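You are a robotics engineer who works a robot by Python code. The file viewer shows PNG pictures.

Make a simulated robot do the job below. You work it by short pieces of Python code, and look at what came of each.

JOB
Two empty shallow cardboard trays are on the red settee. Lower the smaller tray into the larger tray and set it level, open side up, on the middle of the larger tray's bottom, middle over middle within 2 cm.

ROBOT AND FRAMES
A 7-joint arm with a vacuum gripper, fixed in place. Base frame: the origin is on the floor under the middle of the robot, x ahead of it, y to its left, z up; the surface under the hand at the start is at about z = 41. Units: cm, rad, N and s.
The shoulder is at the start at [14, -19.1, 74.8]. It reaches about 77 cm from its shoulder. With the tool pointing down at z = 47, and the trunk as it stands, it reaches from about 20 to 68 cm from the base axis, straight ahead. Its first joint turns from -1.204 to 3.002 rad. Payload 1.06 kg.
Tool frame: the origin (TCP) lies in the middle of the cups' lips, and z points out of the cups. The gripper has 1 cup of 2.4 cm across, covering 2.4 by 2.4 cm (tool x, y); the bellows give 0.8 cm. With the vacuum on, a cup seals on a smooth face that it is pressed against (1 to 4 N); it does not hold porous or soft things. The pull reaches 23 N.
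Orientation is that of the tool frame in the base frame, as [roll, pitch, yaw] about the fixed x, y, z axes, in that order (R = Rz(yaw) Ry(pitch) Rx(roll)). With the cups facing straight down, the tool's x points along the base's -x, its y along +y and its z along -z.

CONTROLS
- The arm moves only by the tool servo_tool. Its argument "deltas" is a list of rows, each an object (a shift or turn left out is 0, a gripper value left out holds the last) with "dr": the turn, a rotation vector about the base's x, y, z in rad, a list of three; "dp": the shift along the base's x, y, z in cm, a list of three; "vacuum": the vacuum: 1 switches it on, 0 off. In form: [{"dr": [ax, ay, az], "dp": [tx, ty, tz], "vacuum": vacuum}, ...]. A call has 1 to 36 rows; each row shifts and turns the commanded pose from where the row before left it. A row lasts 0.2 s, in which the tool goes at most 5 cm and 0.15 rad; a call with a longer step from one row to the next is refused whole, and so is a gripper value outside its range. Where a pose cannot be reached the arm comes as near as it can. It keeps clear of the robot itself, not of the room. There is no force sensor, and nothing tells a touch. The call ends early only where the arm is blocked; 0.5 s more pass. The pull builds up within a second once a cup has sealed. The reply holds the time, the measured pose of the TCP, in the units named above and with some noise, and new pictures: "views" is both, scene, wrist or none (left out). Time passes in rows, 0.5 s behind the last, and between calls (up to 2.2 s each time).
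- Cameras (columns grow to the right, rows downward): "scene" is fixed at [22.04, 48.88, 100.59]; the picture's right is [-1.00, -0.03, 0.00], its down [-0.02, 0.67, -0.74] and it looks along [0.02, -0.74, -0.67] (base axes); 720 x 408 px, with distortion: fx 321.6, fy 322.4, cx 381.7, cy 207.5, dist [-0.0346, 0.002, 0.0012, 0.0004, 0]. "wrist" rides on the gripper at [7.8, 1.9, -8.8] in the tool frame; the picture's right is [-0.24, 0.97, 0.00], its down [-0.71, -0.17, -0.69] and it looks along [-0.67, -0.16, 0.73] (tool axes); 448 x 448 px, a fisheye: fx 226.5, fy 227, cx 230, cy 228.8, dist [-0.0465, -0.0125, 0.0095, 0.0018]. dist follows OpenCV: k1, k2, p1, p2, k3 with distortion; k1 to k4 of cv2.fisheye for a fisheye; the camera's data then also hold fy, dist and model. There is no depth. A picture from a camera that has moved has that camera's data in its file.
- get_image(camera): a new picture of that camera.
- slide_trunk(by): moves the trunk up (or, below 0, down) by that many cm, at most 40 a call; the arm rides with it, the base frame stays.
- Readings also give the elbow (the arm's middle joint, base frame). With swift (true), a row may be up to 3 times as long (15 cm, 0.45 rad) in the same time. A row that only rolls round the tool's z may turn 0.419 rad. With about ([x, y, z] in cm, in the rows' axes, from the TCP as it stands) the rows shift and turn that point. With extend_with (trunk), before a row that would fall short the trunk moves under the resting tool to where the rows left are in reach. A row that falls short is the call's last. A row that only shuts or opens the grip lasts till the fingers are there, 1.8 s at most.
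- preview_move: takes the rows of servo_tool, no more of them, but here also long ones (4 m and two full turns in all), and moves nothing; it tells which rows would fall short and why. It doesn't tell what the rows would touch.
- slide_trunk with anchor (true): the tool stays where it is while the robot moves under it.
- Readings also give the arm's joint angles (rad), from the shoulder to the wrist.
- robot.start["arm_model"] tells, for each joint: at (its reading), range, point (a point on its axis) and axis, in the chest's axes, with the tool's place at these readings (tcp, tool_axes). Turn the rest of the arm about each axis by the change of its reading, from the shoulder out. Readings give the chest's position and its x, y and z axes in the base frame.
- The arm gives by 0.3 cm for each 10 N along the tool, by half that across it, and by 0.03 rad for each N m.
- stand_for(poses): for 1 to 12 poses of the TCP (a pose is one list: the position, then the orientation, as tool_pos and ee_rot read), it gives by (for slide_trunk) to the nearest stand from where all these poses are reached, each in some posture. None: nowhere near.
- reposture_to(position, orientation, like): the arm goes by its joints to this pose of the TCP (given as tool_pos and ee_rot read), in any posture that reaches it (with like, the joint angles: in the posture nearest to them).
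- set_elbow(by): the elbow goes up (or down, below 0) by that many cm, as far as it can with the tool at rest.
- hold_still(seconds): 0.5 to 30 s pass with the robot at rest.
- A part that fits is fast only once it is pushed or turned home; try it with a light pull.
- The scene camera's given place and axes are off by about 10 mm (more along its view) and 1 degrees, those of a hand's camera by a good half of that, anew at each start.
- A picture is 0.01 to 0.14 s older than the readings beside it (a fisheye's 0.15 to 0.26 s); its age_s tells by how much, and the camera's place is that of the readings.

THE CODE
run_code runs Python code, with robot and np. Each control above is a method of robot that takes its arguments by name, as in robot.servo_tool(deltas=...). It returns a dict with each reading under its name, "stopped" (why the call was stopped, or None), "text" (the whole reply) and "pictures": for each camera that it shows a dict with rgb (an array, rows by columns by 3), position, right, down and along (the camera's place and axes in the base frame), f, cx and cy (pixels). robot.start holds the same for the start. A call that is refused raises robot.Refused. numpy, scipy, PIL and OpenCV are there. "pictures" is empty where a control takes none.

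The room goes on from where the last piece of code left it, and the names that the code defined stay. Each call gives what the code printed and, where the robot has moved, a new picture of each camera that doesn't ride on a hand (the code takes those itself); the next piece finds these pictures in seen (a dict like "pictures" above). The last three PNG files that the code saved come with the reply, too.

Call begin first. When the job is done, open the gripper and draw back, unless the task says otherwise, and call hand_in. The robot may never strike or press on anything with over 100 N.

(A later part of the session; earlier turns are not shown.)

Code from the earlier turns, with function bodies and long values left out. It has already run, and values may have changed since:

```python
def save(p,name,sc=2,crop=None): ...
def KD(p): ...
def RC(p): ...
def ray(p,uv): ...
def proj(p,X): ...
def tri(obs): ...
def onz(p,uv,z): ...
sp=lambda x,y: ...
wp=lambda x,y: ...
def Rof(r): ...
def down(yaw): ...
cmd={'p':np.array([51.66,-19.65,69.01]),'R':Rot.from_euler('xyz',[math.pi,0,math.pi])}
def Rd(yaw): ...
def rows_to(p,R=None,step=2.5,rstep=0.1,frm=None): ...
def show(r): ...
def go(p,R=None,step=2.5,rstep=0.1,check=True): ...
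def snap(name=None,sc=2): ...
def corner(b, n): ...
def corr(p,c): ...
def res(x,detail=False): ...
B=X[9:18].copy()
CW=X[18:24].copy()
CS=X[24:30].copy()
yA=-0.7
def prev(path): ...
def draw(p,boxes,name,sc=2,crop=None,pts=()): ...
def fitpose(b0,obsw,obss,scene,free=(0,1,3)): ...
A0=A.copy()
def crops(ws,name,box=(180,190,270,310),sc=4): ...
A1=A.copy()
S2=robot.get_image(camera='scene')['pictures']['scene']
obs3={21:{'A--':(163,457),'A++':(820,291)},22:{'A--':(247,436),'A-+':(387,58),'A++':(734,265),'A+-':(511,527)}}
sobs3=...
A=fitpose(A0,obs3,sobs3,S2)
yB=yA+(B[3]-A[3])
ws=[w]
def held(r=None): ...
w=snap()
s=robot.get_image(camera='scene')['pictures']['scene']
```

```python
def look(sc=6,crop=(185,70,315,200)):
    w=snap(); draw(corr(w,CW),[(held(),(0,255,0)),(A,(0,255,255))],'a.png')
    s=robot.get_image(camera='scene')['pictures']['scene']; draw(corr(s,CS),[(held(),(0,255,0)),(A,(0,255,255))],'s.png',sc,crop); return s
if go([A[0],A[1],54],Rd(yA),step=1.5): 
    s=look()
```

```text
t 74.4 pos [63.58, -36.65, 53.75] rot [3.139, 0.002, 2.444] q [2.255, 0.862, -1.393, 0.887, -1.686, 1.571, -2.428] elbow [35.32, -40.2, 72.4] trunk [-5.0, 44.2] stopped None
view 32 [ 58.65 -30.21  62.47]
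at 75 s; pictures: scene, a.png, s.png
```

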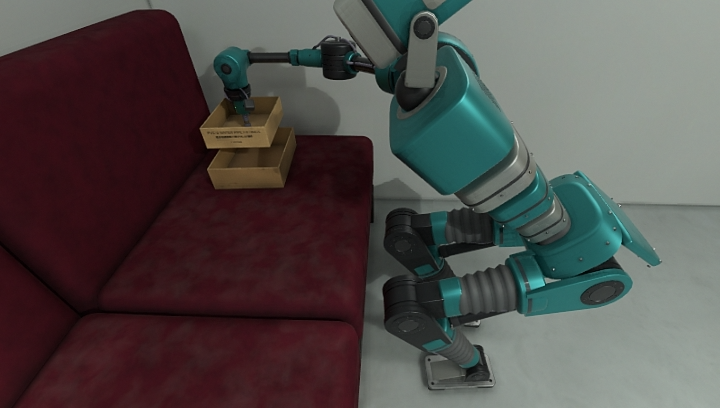

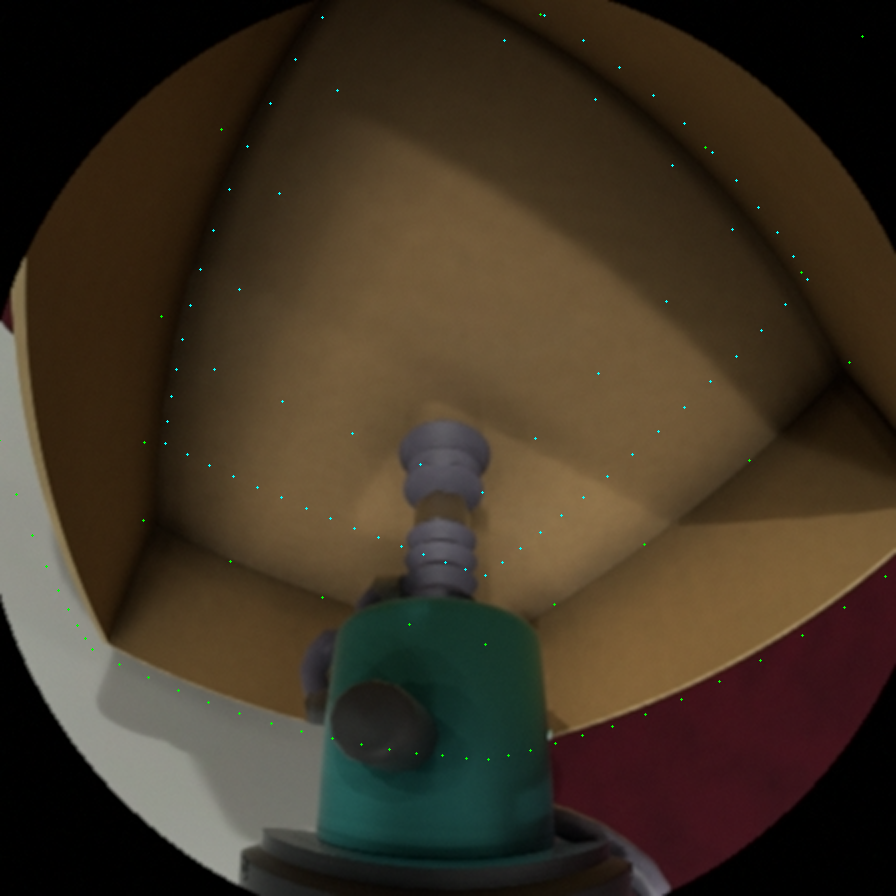

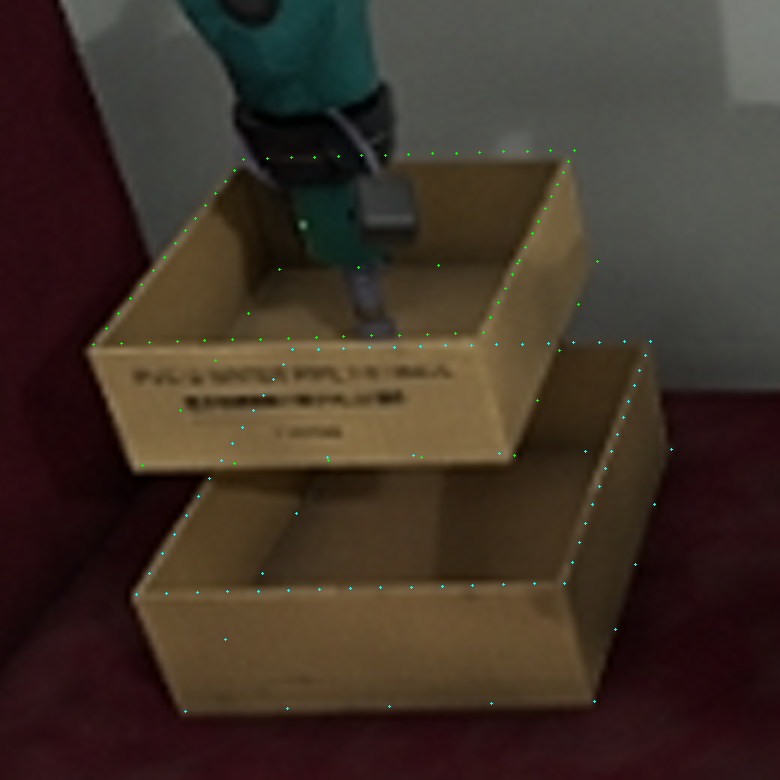

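```python
def held():
    p=cmd['p']; b=B.copy(); b[0],b[1]=p[0],p[1]; b[2]=B[2]+p[2]-41.65
    b[3]=B[3]+(cmd['R']*Rd(yB).inv()).as_rotvec()[2]; return b
go([A[0]-0.1,A[1],49.8],step=0.7); s=look()
```

```text
t 76.6 pos [63.2, -36.57, 49.65] rot [3.139, 0.002, 2.444] q [2.173, 0.852, -1.396, 0.871, -1.688, 1.485, -2.431] elbow [35.54, -40.1, 70.2] trunk [-5.0, 44.2] stopped None
view 33 [ 58.38 -30.1   58.49]
at 77 s; pictures: scene, a.png, s.png
```

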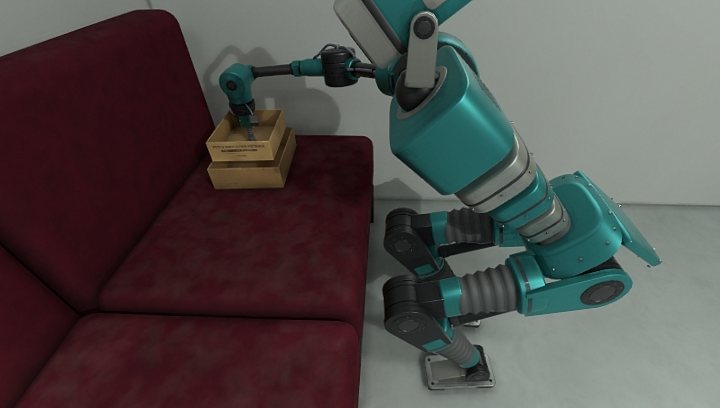

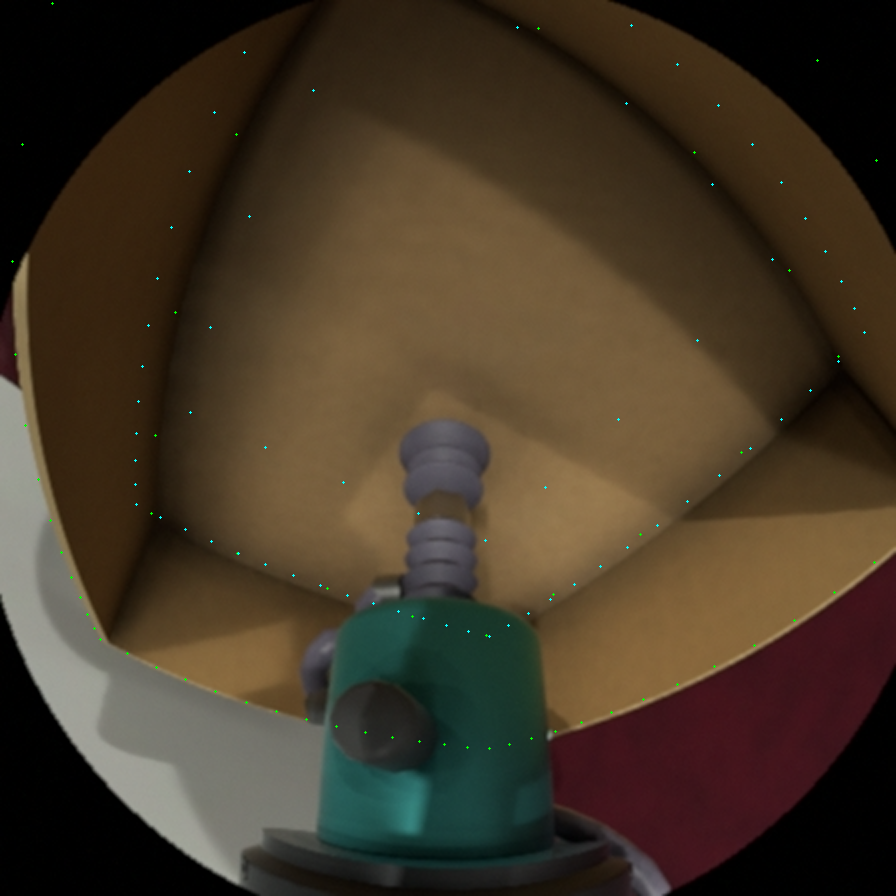

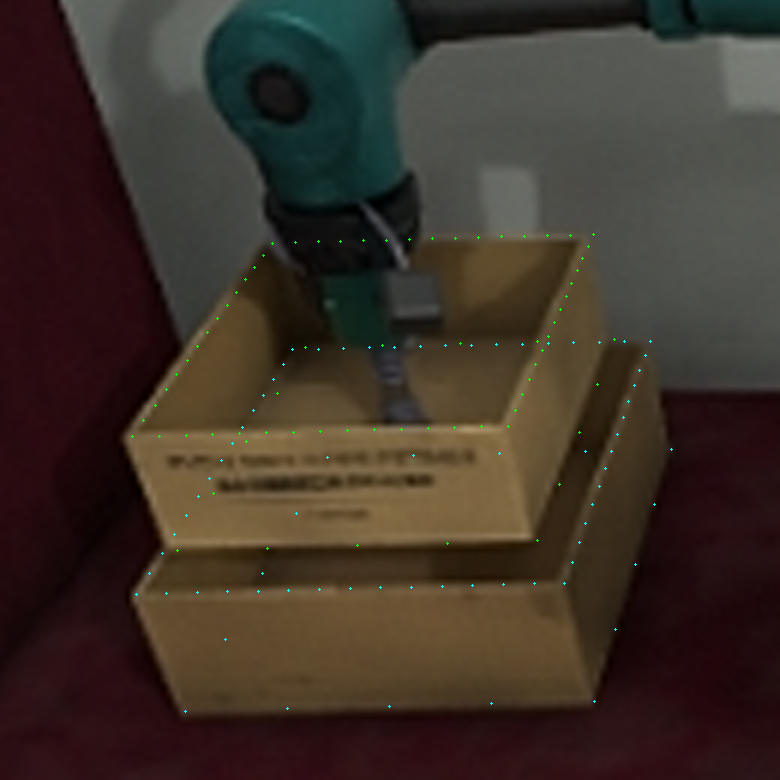

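```python
tx,ty=A[0]-0.25,A[1]
go([tx,ty,49.6],step=0.3)
go([tx,ty,45.5],step=0.5); s=look()
```

```text
t 77.6 pos [63.13, -36.59, 49.4] rot [3.139, 0.002, 2.444] q [2.169, 0.855, -1.396, 0.878, -1.686, 1.48, -2.429] elbow [35.31, -39.87, 70.61] trunk [-5.0, 44.2] stopped None
t 79.9 pos [63.07, -36.55, 45.22] rot [3.139, 0.002, 2.444] q [2.093, 0.824, -1.396, 0.82, -1.688, 1.396, -2.454] elbow [35.61, -39.54, 68.72] trunk [-5.0, 44.2] stopped None
view 34 [ 58.37 -30.14  54.04]
at 80 s; pictures: scene, a.png, s.png
```

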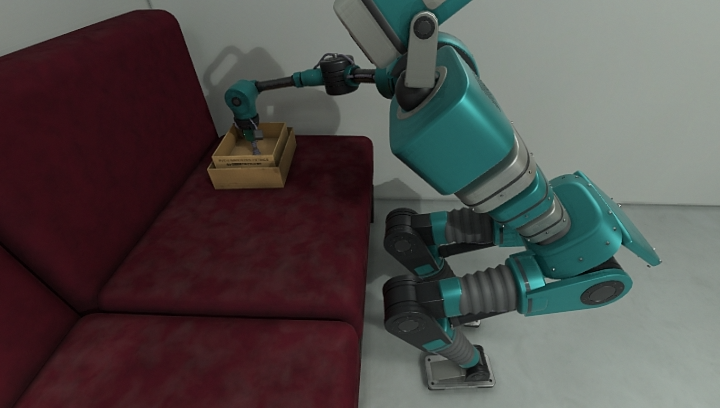

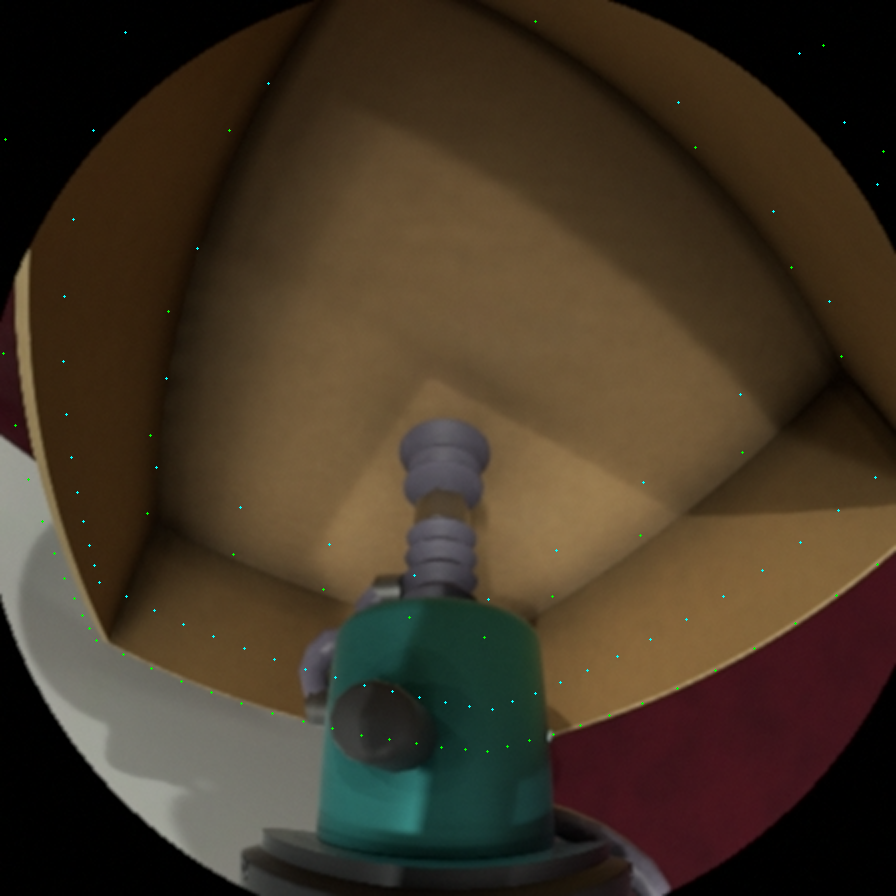

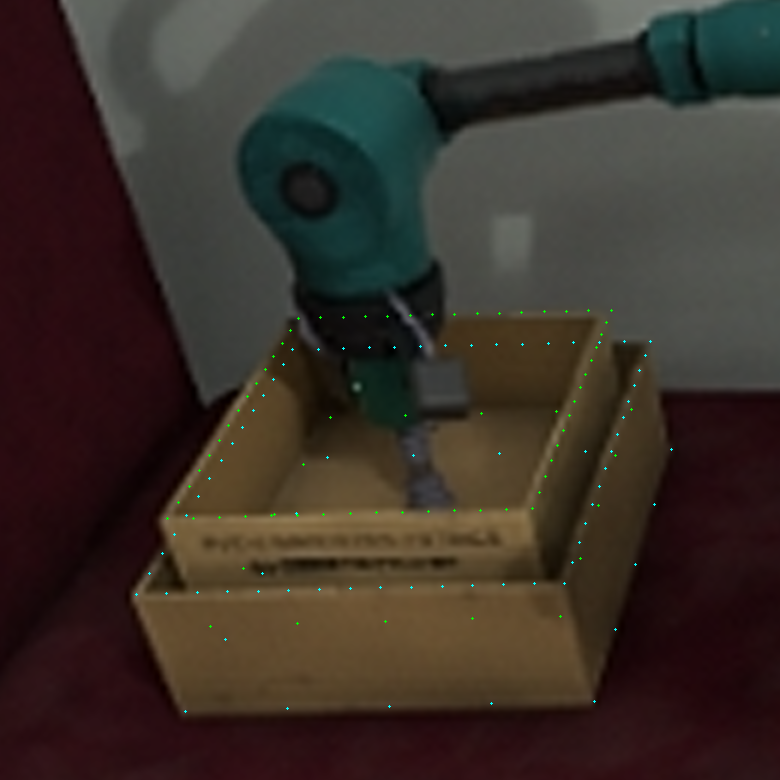

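```python
go([tx,ty,42.6],step=0.5); ws=[snap()]
for z in (42.1,41.85,41.6):
    go([tx,ty,z],step=0.2); ws.append(snap())
crops(ws,'c.png'); s=look()
```

```text
t 82.0 pos [63.12, -36.54, 42.36] rot [3.139, 0.002, 2.444] q [2.042, 0.791, -1.395, 0.757, -1.684, 1.339, -2.484] elbow [35.91, -38.71, 67.22] trunk [-5.0, 44.2] stopped None
view 35 [ 58.4  -30.06  51.18]
t 83.4 pos [62.97, -36.51, 41.83] rot [3.139, 0.002, 2.444] q [2.033, 0.784, -1.395, 0.747, -1.684, 1.33, -2.489] elbow [35.85, -38.64, 66.94] trunk [-5.0, 44.2] stopped None
view 36 [ 58.37 -30.07  50.63]
t 84.5 pos [63.04, -36.57, 41.75] rot [3.139, 0.002, 2.444] q [2.03, 0.782, -1.395, 0.744, -1.684, 1.328, -2.491] elbow [35.83, -38.38, 66.93] trunk [-5.0, 44.2] stopped None
view 37 [ 58.3  -30.15  50.62]
t 85.5 pos [63.11, -36.58, 41.85] rot [3.139, 0.002, 2.444] q [2.03, 0.78, -1.395, 0.74, -1.684, 1.326, -2.492] elbow [35.83, -38.38, 66.93] trunk [-5.0, 44.2] stopped None
view 38 [ 58.34 -30.24  50.48]
view 39 [ 58.34 -30.24  50.45]
at 87 s; pictures: scene, c.png, a.png, s.png
```

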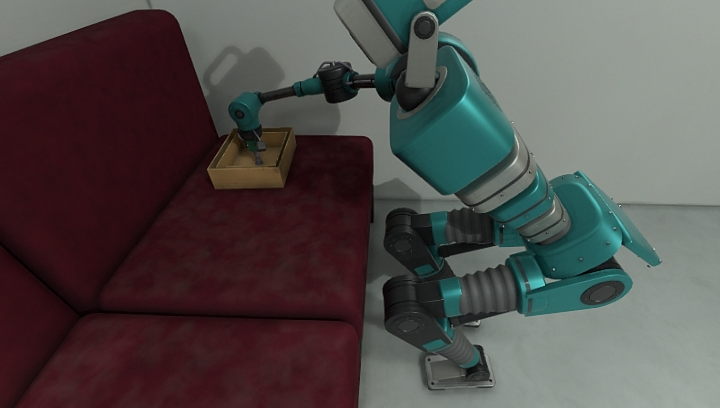

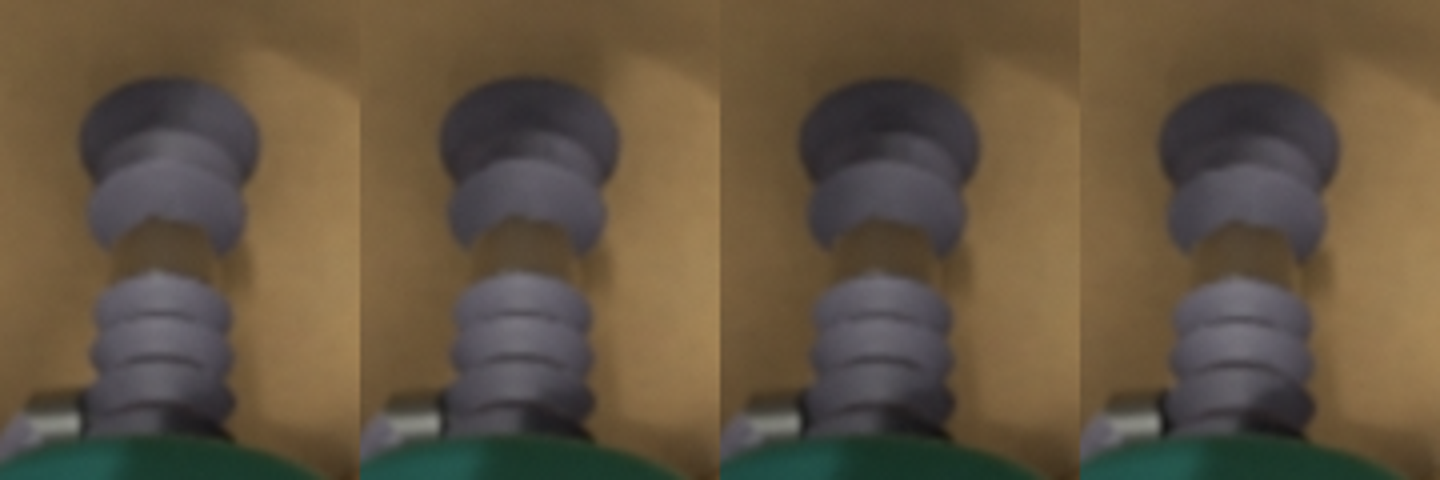

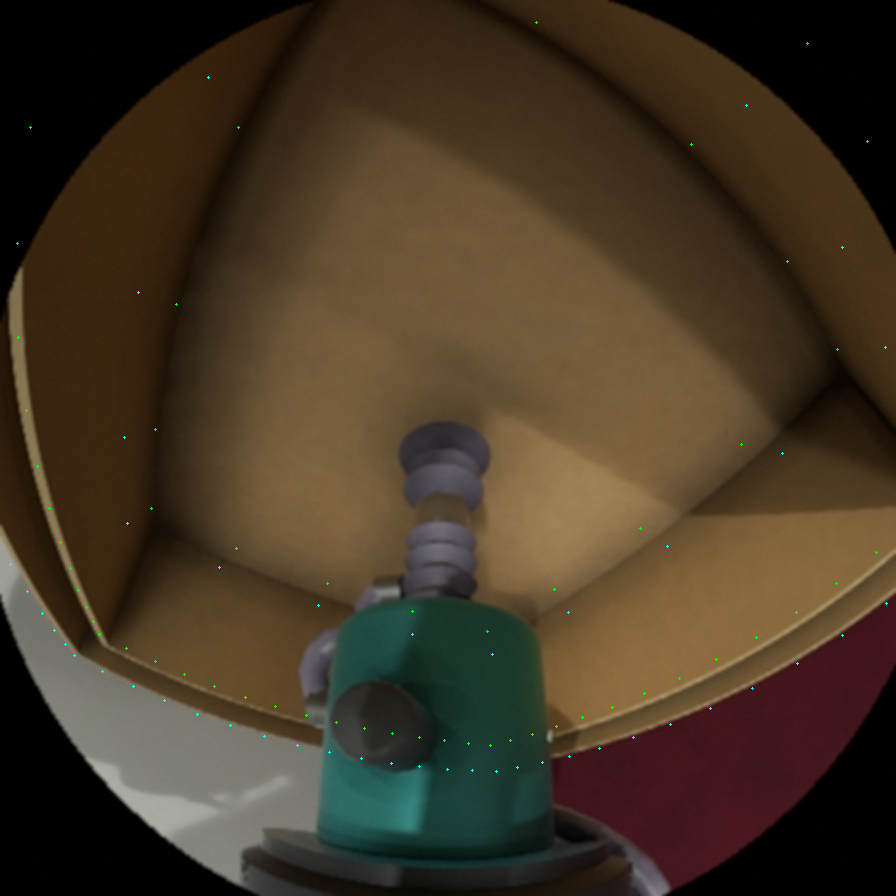

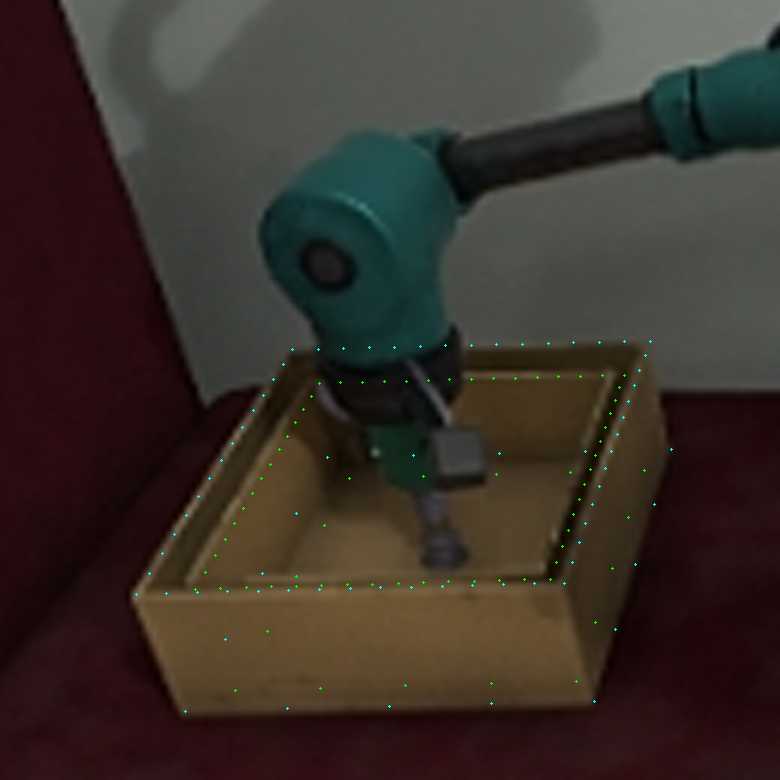

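```python
go([tx,ty,41.7],step=0.2)
robot.servo_tool(deltas=[{'vacuum':0}]+[{}]*6)
go([tx,ty,43.5],step=0.3)
go([tx,ty,53],step=1.2); snap('a.png')
go([61,-34,60],Rd(-0.8)); snap('b.png')
S3=robot.get_image(camera='scene')['pictures']['scene']; save(S3,'s.png',8,(195,115,305,200))
```

```text
t 87.1 pos [63.06, -36.54, 41.63] rot [3.138, 0.004, 2.444] q [2.028, 0.782, -1.393, 0.744, -1.684, 1.323, -2.491] elbow [35.94, -38.47, 66.95] trunk [-5.0, 44.2] stopped None
t 90.4 pos [63.05, -36.56, 43.19] rot [3.138, 0.004, 2.444] q [2.054, 0.805, -1.393, 0.785, -1.688, 1.356, -2.47] elbow [35.8, -38.61, 67.61] trunk [-5.0, 44.2] stopped None
t 92.4 pos [63.07, -36.58, 52.74] rot [3.138, 0.004, 2.444] q [2.244, 0.874, -1.421, 0.909, -1.667, 1.538, -2.414] elbow [35.29, -40.66, 72.3] trunk [-5.0, 44.2] stopped None
view 40 [ 58.33 -30.12  61.63]
t 94.0 pos [61.04, -34.12, 59.66] rot [3.142, 0.007, 2.338] q [2.36, 0.927, -1.391, 1.1, -1.662, 1.696, -2.175] elbow [34.54, -41.57, 74.83] trunk [-5.0, 44.2] stopped None
view 41 [ 57.15 -27.02  68.52]
at 94 s; pictures: scene, a.png, b.png, s.png
```

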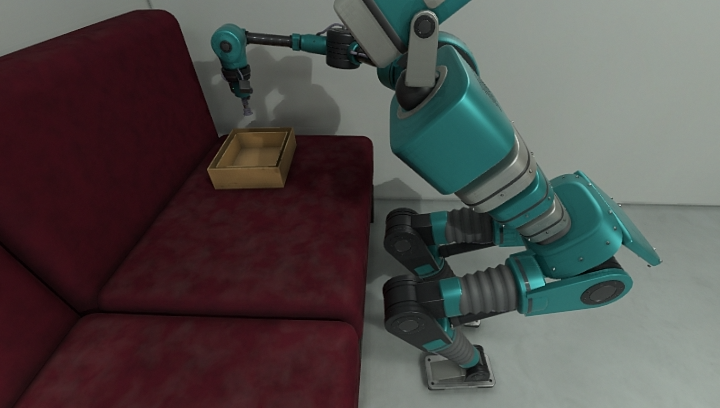

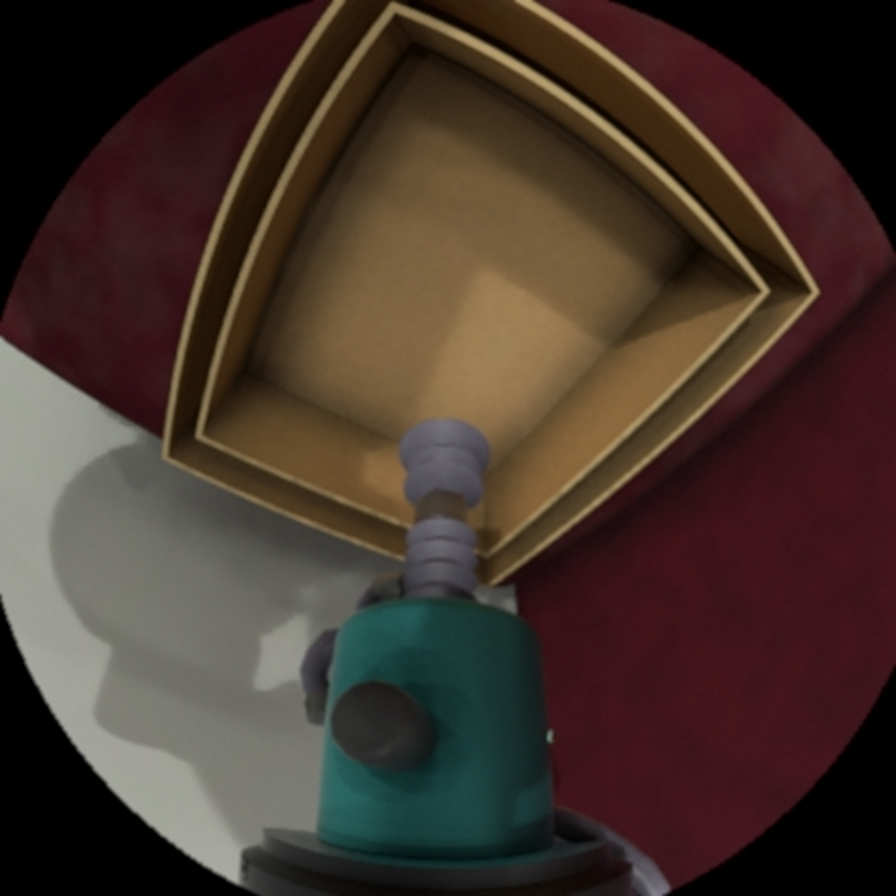

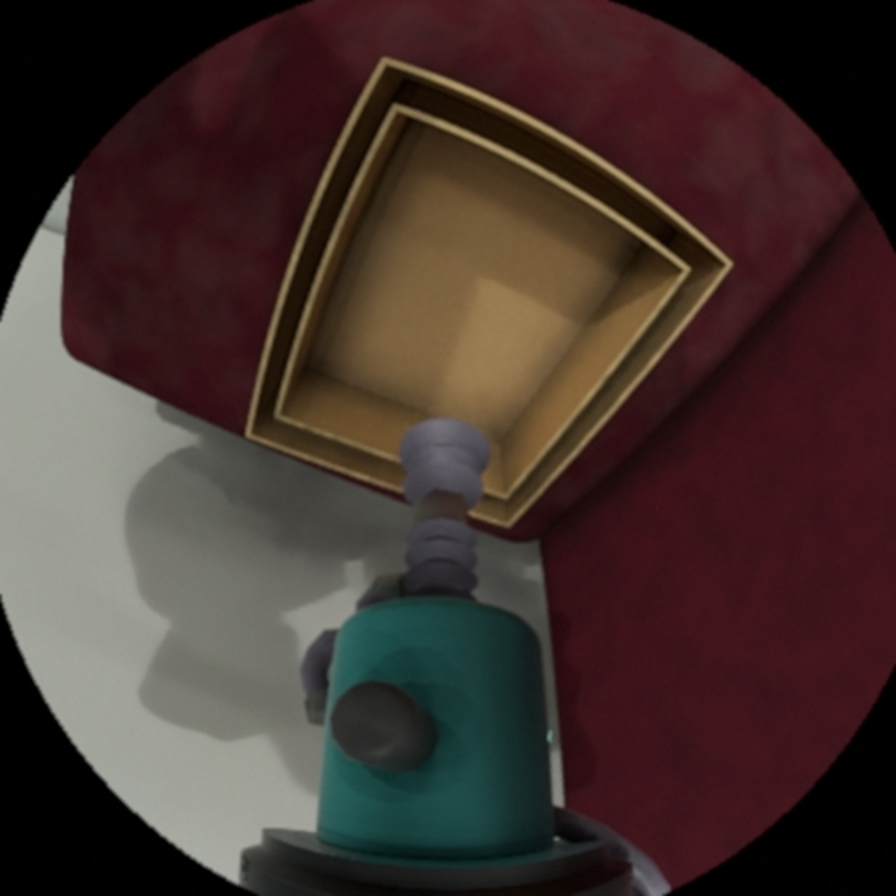

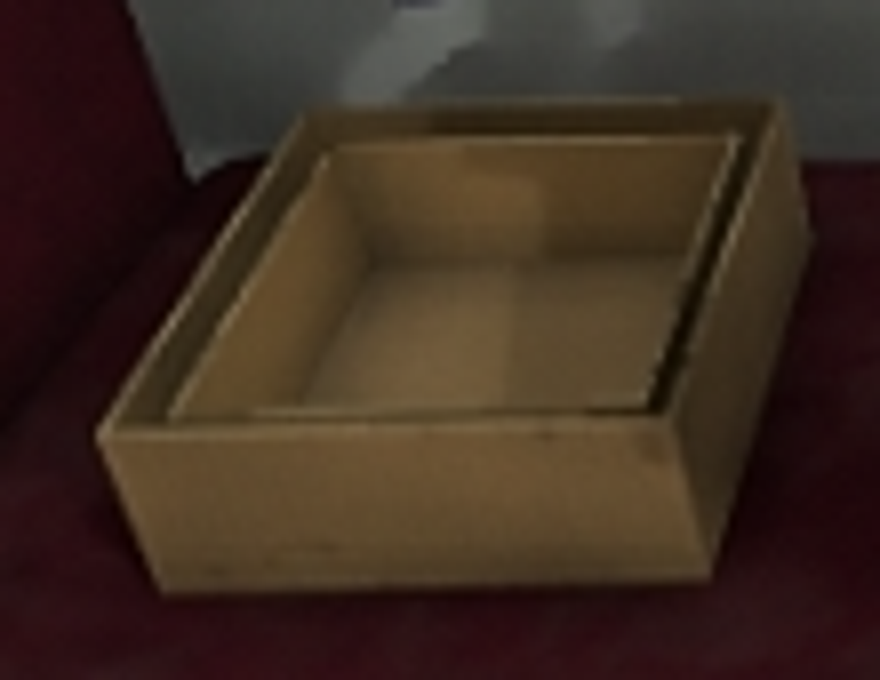

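```python
oA={40:{'A--':(162,458),'A++':(820,293)},41:{'A--':(245,436),'A-+':(383,57),'A++':(733,264),'A+-':(509,527)}}
oB={40:{'B--':(196,438),'B++':(770,291),'B-+':(393,2),'B+-':(489,559)},41:{'B--':(274,417),'B-+':(394,103),'B++':(691,269),'B+-':(507,499)}}
Af=fitpose(A,oA,{},S3,free=(0,1,2,3,7,8))
b0=B.copy(); b0[:4]=A[:4]
Bf=fitpose(b0,oB,{},S3,free=(0,1,2,3,7,8))
print('offset',Bf[:3]-Af[:3],np.linalg.norm(Bf[:2]-Af[:2]),'yaw',np.degrees(Bf[3]-Af[3]),'tilt',np.degrees(Bf[7:9]),'large from start',np.linalg.norm(Af[:2]-A0[:2]))
go([51.66,-19.65,69],Rd(0)); robot.hold_still(seconds=3)
w=snap(); draw(corr(w,CW),[(Af,(0,255,255)),(Bf,(0,255,0))],'a.png',4,(60,110,260,300))
s=robot.get_image(camera='scene')['pictures']['scene']; draw(corr(s,CS),[(Af,(0,255,255)),(Bf,(0,255,0))],'s.png',8,(195,115,305,200))
```

```text
[ 63.3   -36.481  41.317   0.062  19.88   23.77    6.884   0.001   0.005] rms 0.2880521177997905 max 0.7274165403071606
[ 63.352 -36.532  41.513   0.07   16.848  19.916   6.046  -0.004  -0.004] rms 0.41901611696814284 max 0.8983504510572118
offset [ 0.052 -0.051  0.197] 0.07254801435152336 yaw 0.4768591972284362 tilt [-0.202 -0.237] large from start 3.509595361700093
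t 96.5 pos [51.71, -19.62, 68.59] rot [3.14, 0.002, 3.138] q [2.505, 0.874, -1.328, 1.635, -1.471, 1.89, -2.351] elbow [35.13, -40.32, 77.75] trunk [-5.0, 44.2] stopped None
view 42 [ 43.91 -17.77  77.6 ]
at 100 s; pictures: scene, a.png, s.png
```

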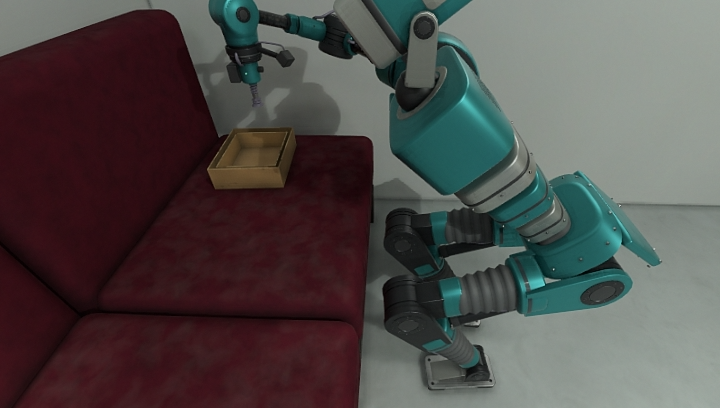

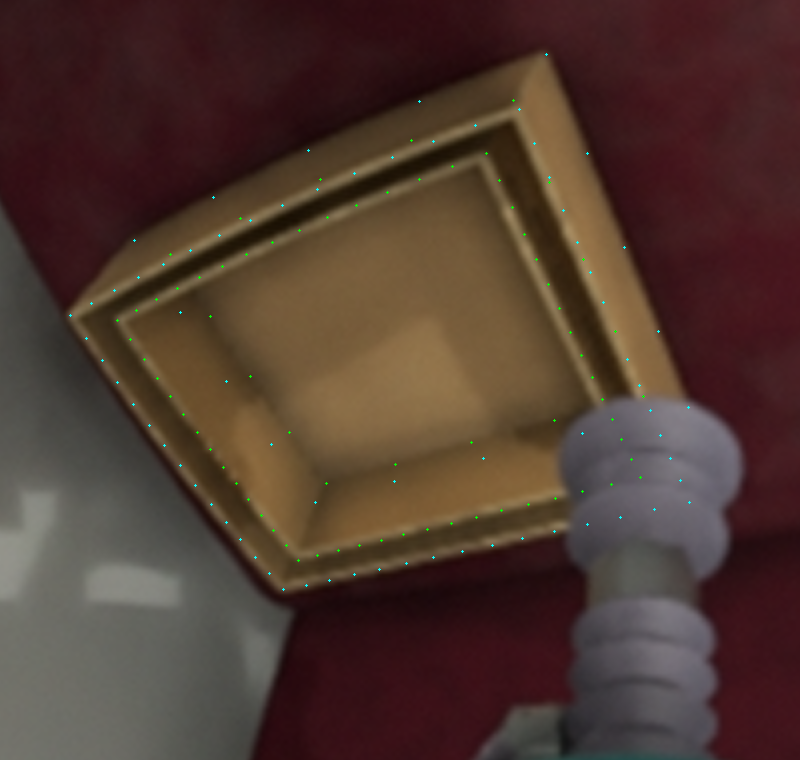

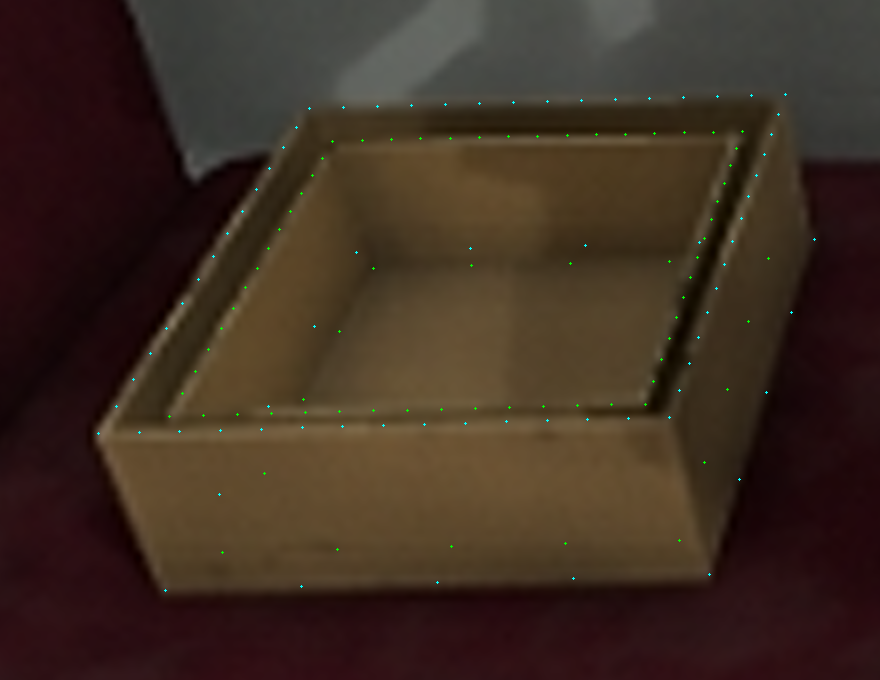

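Request:
hand_in()

```text
Handed in.
```

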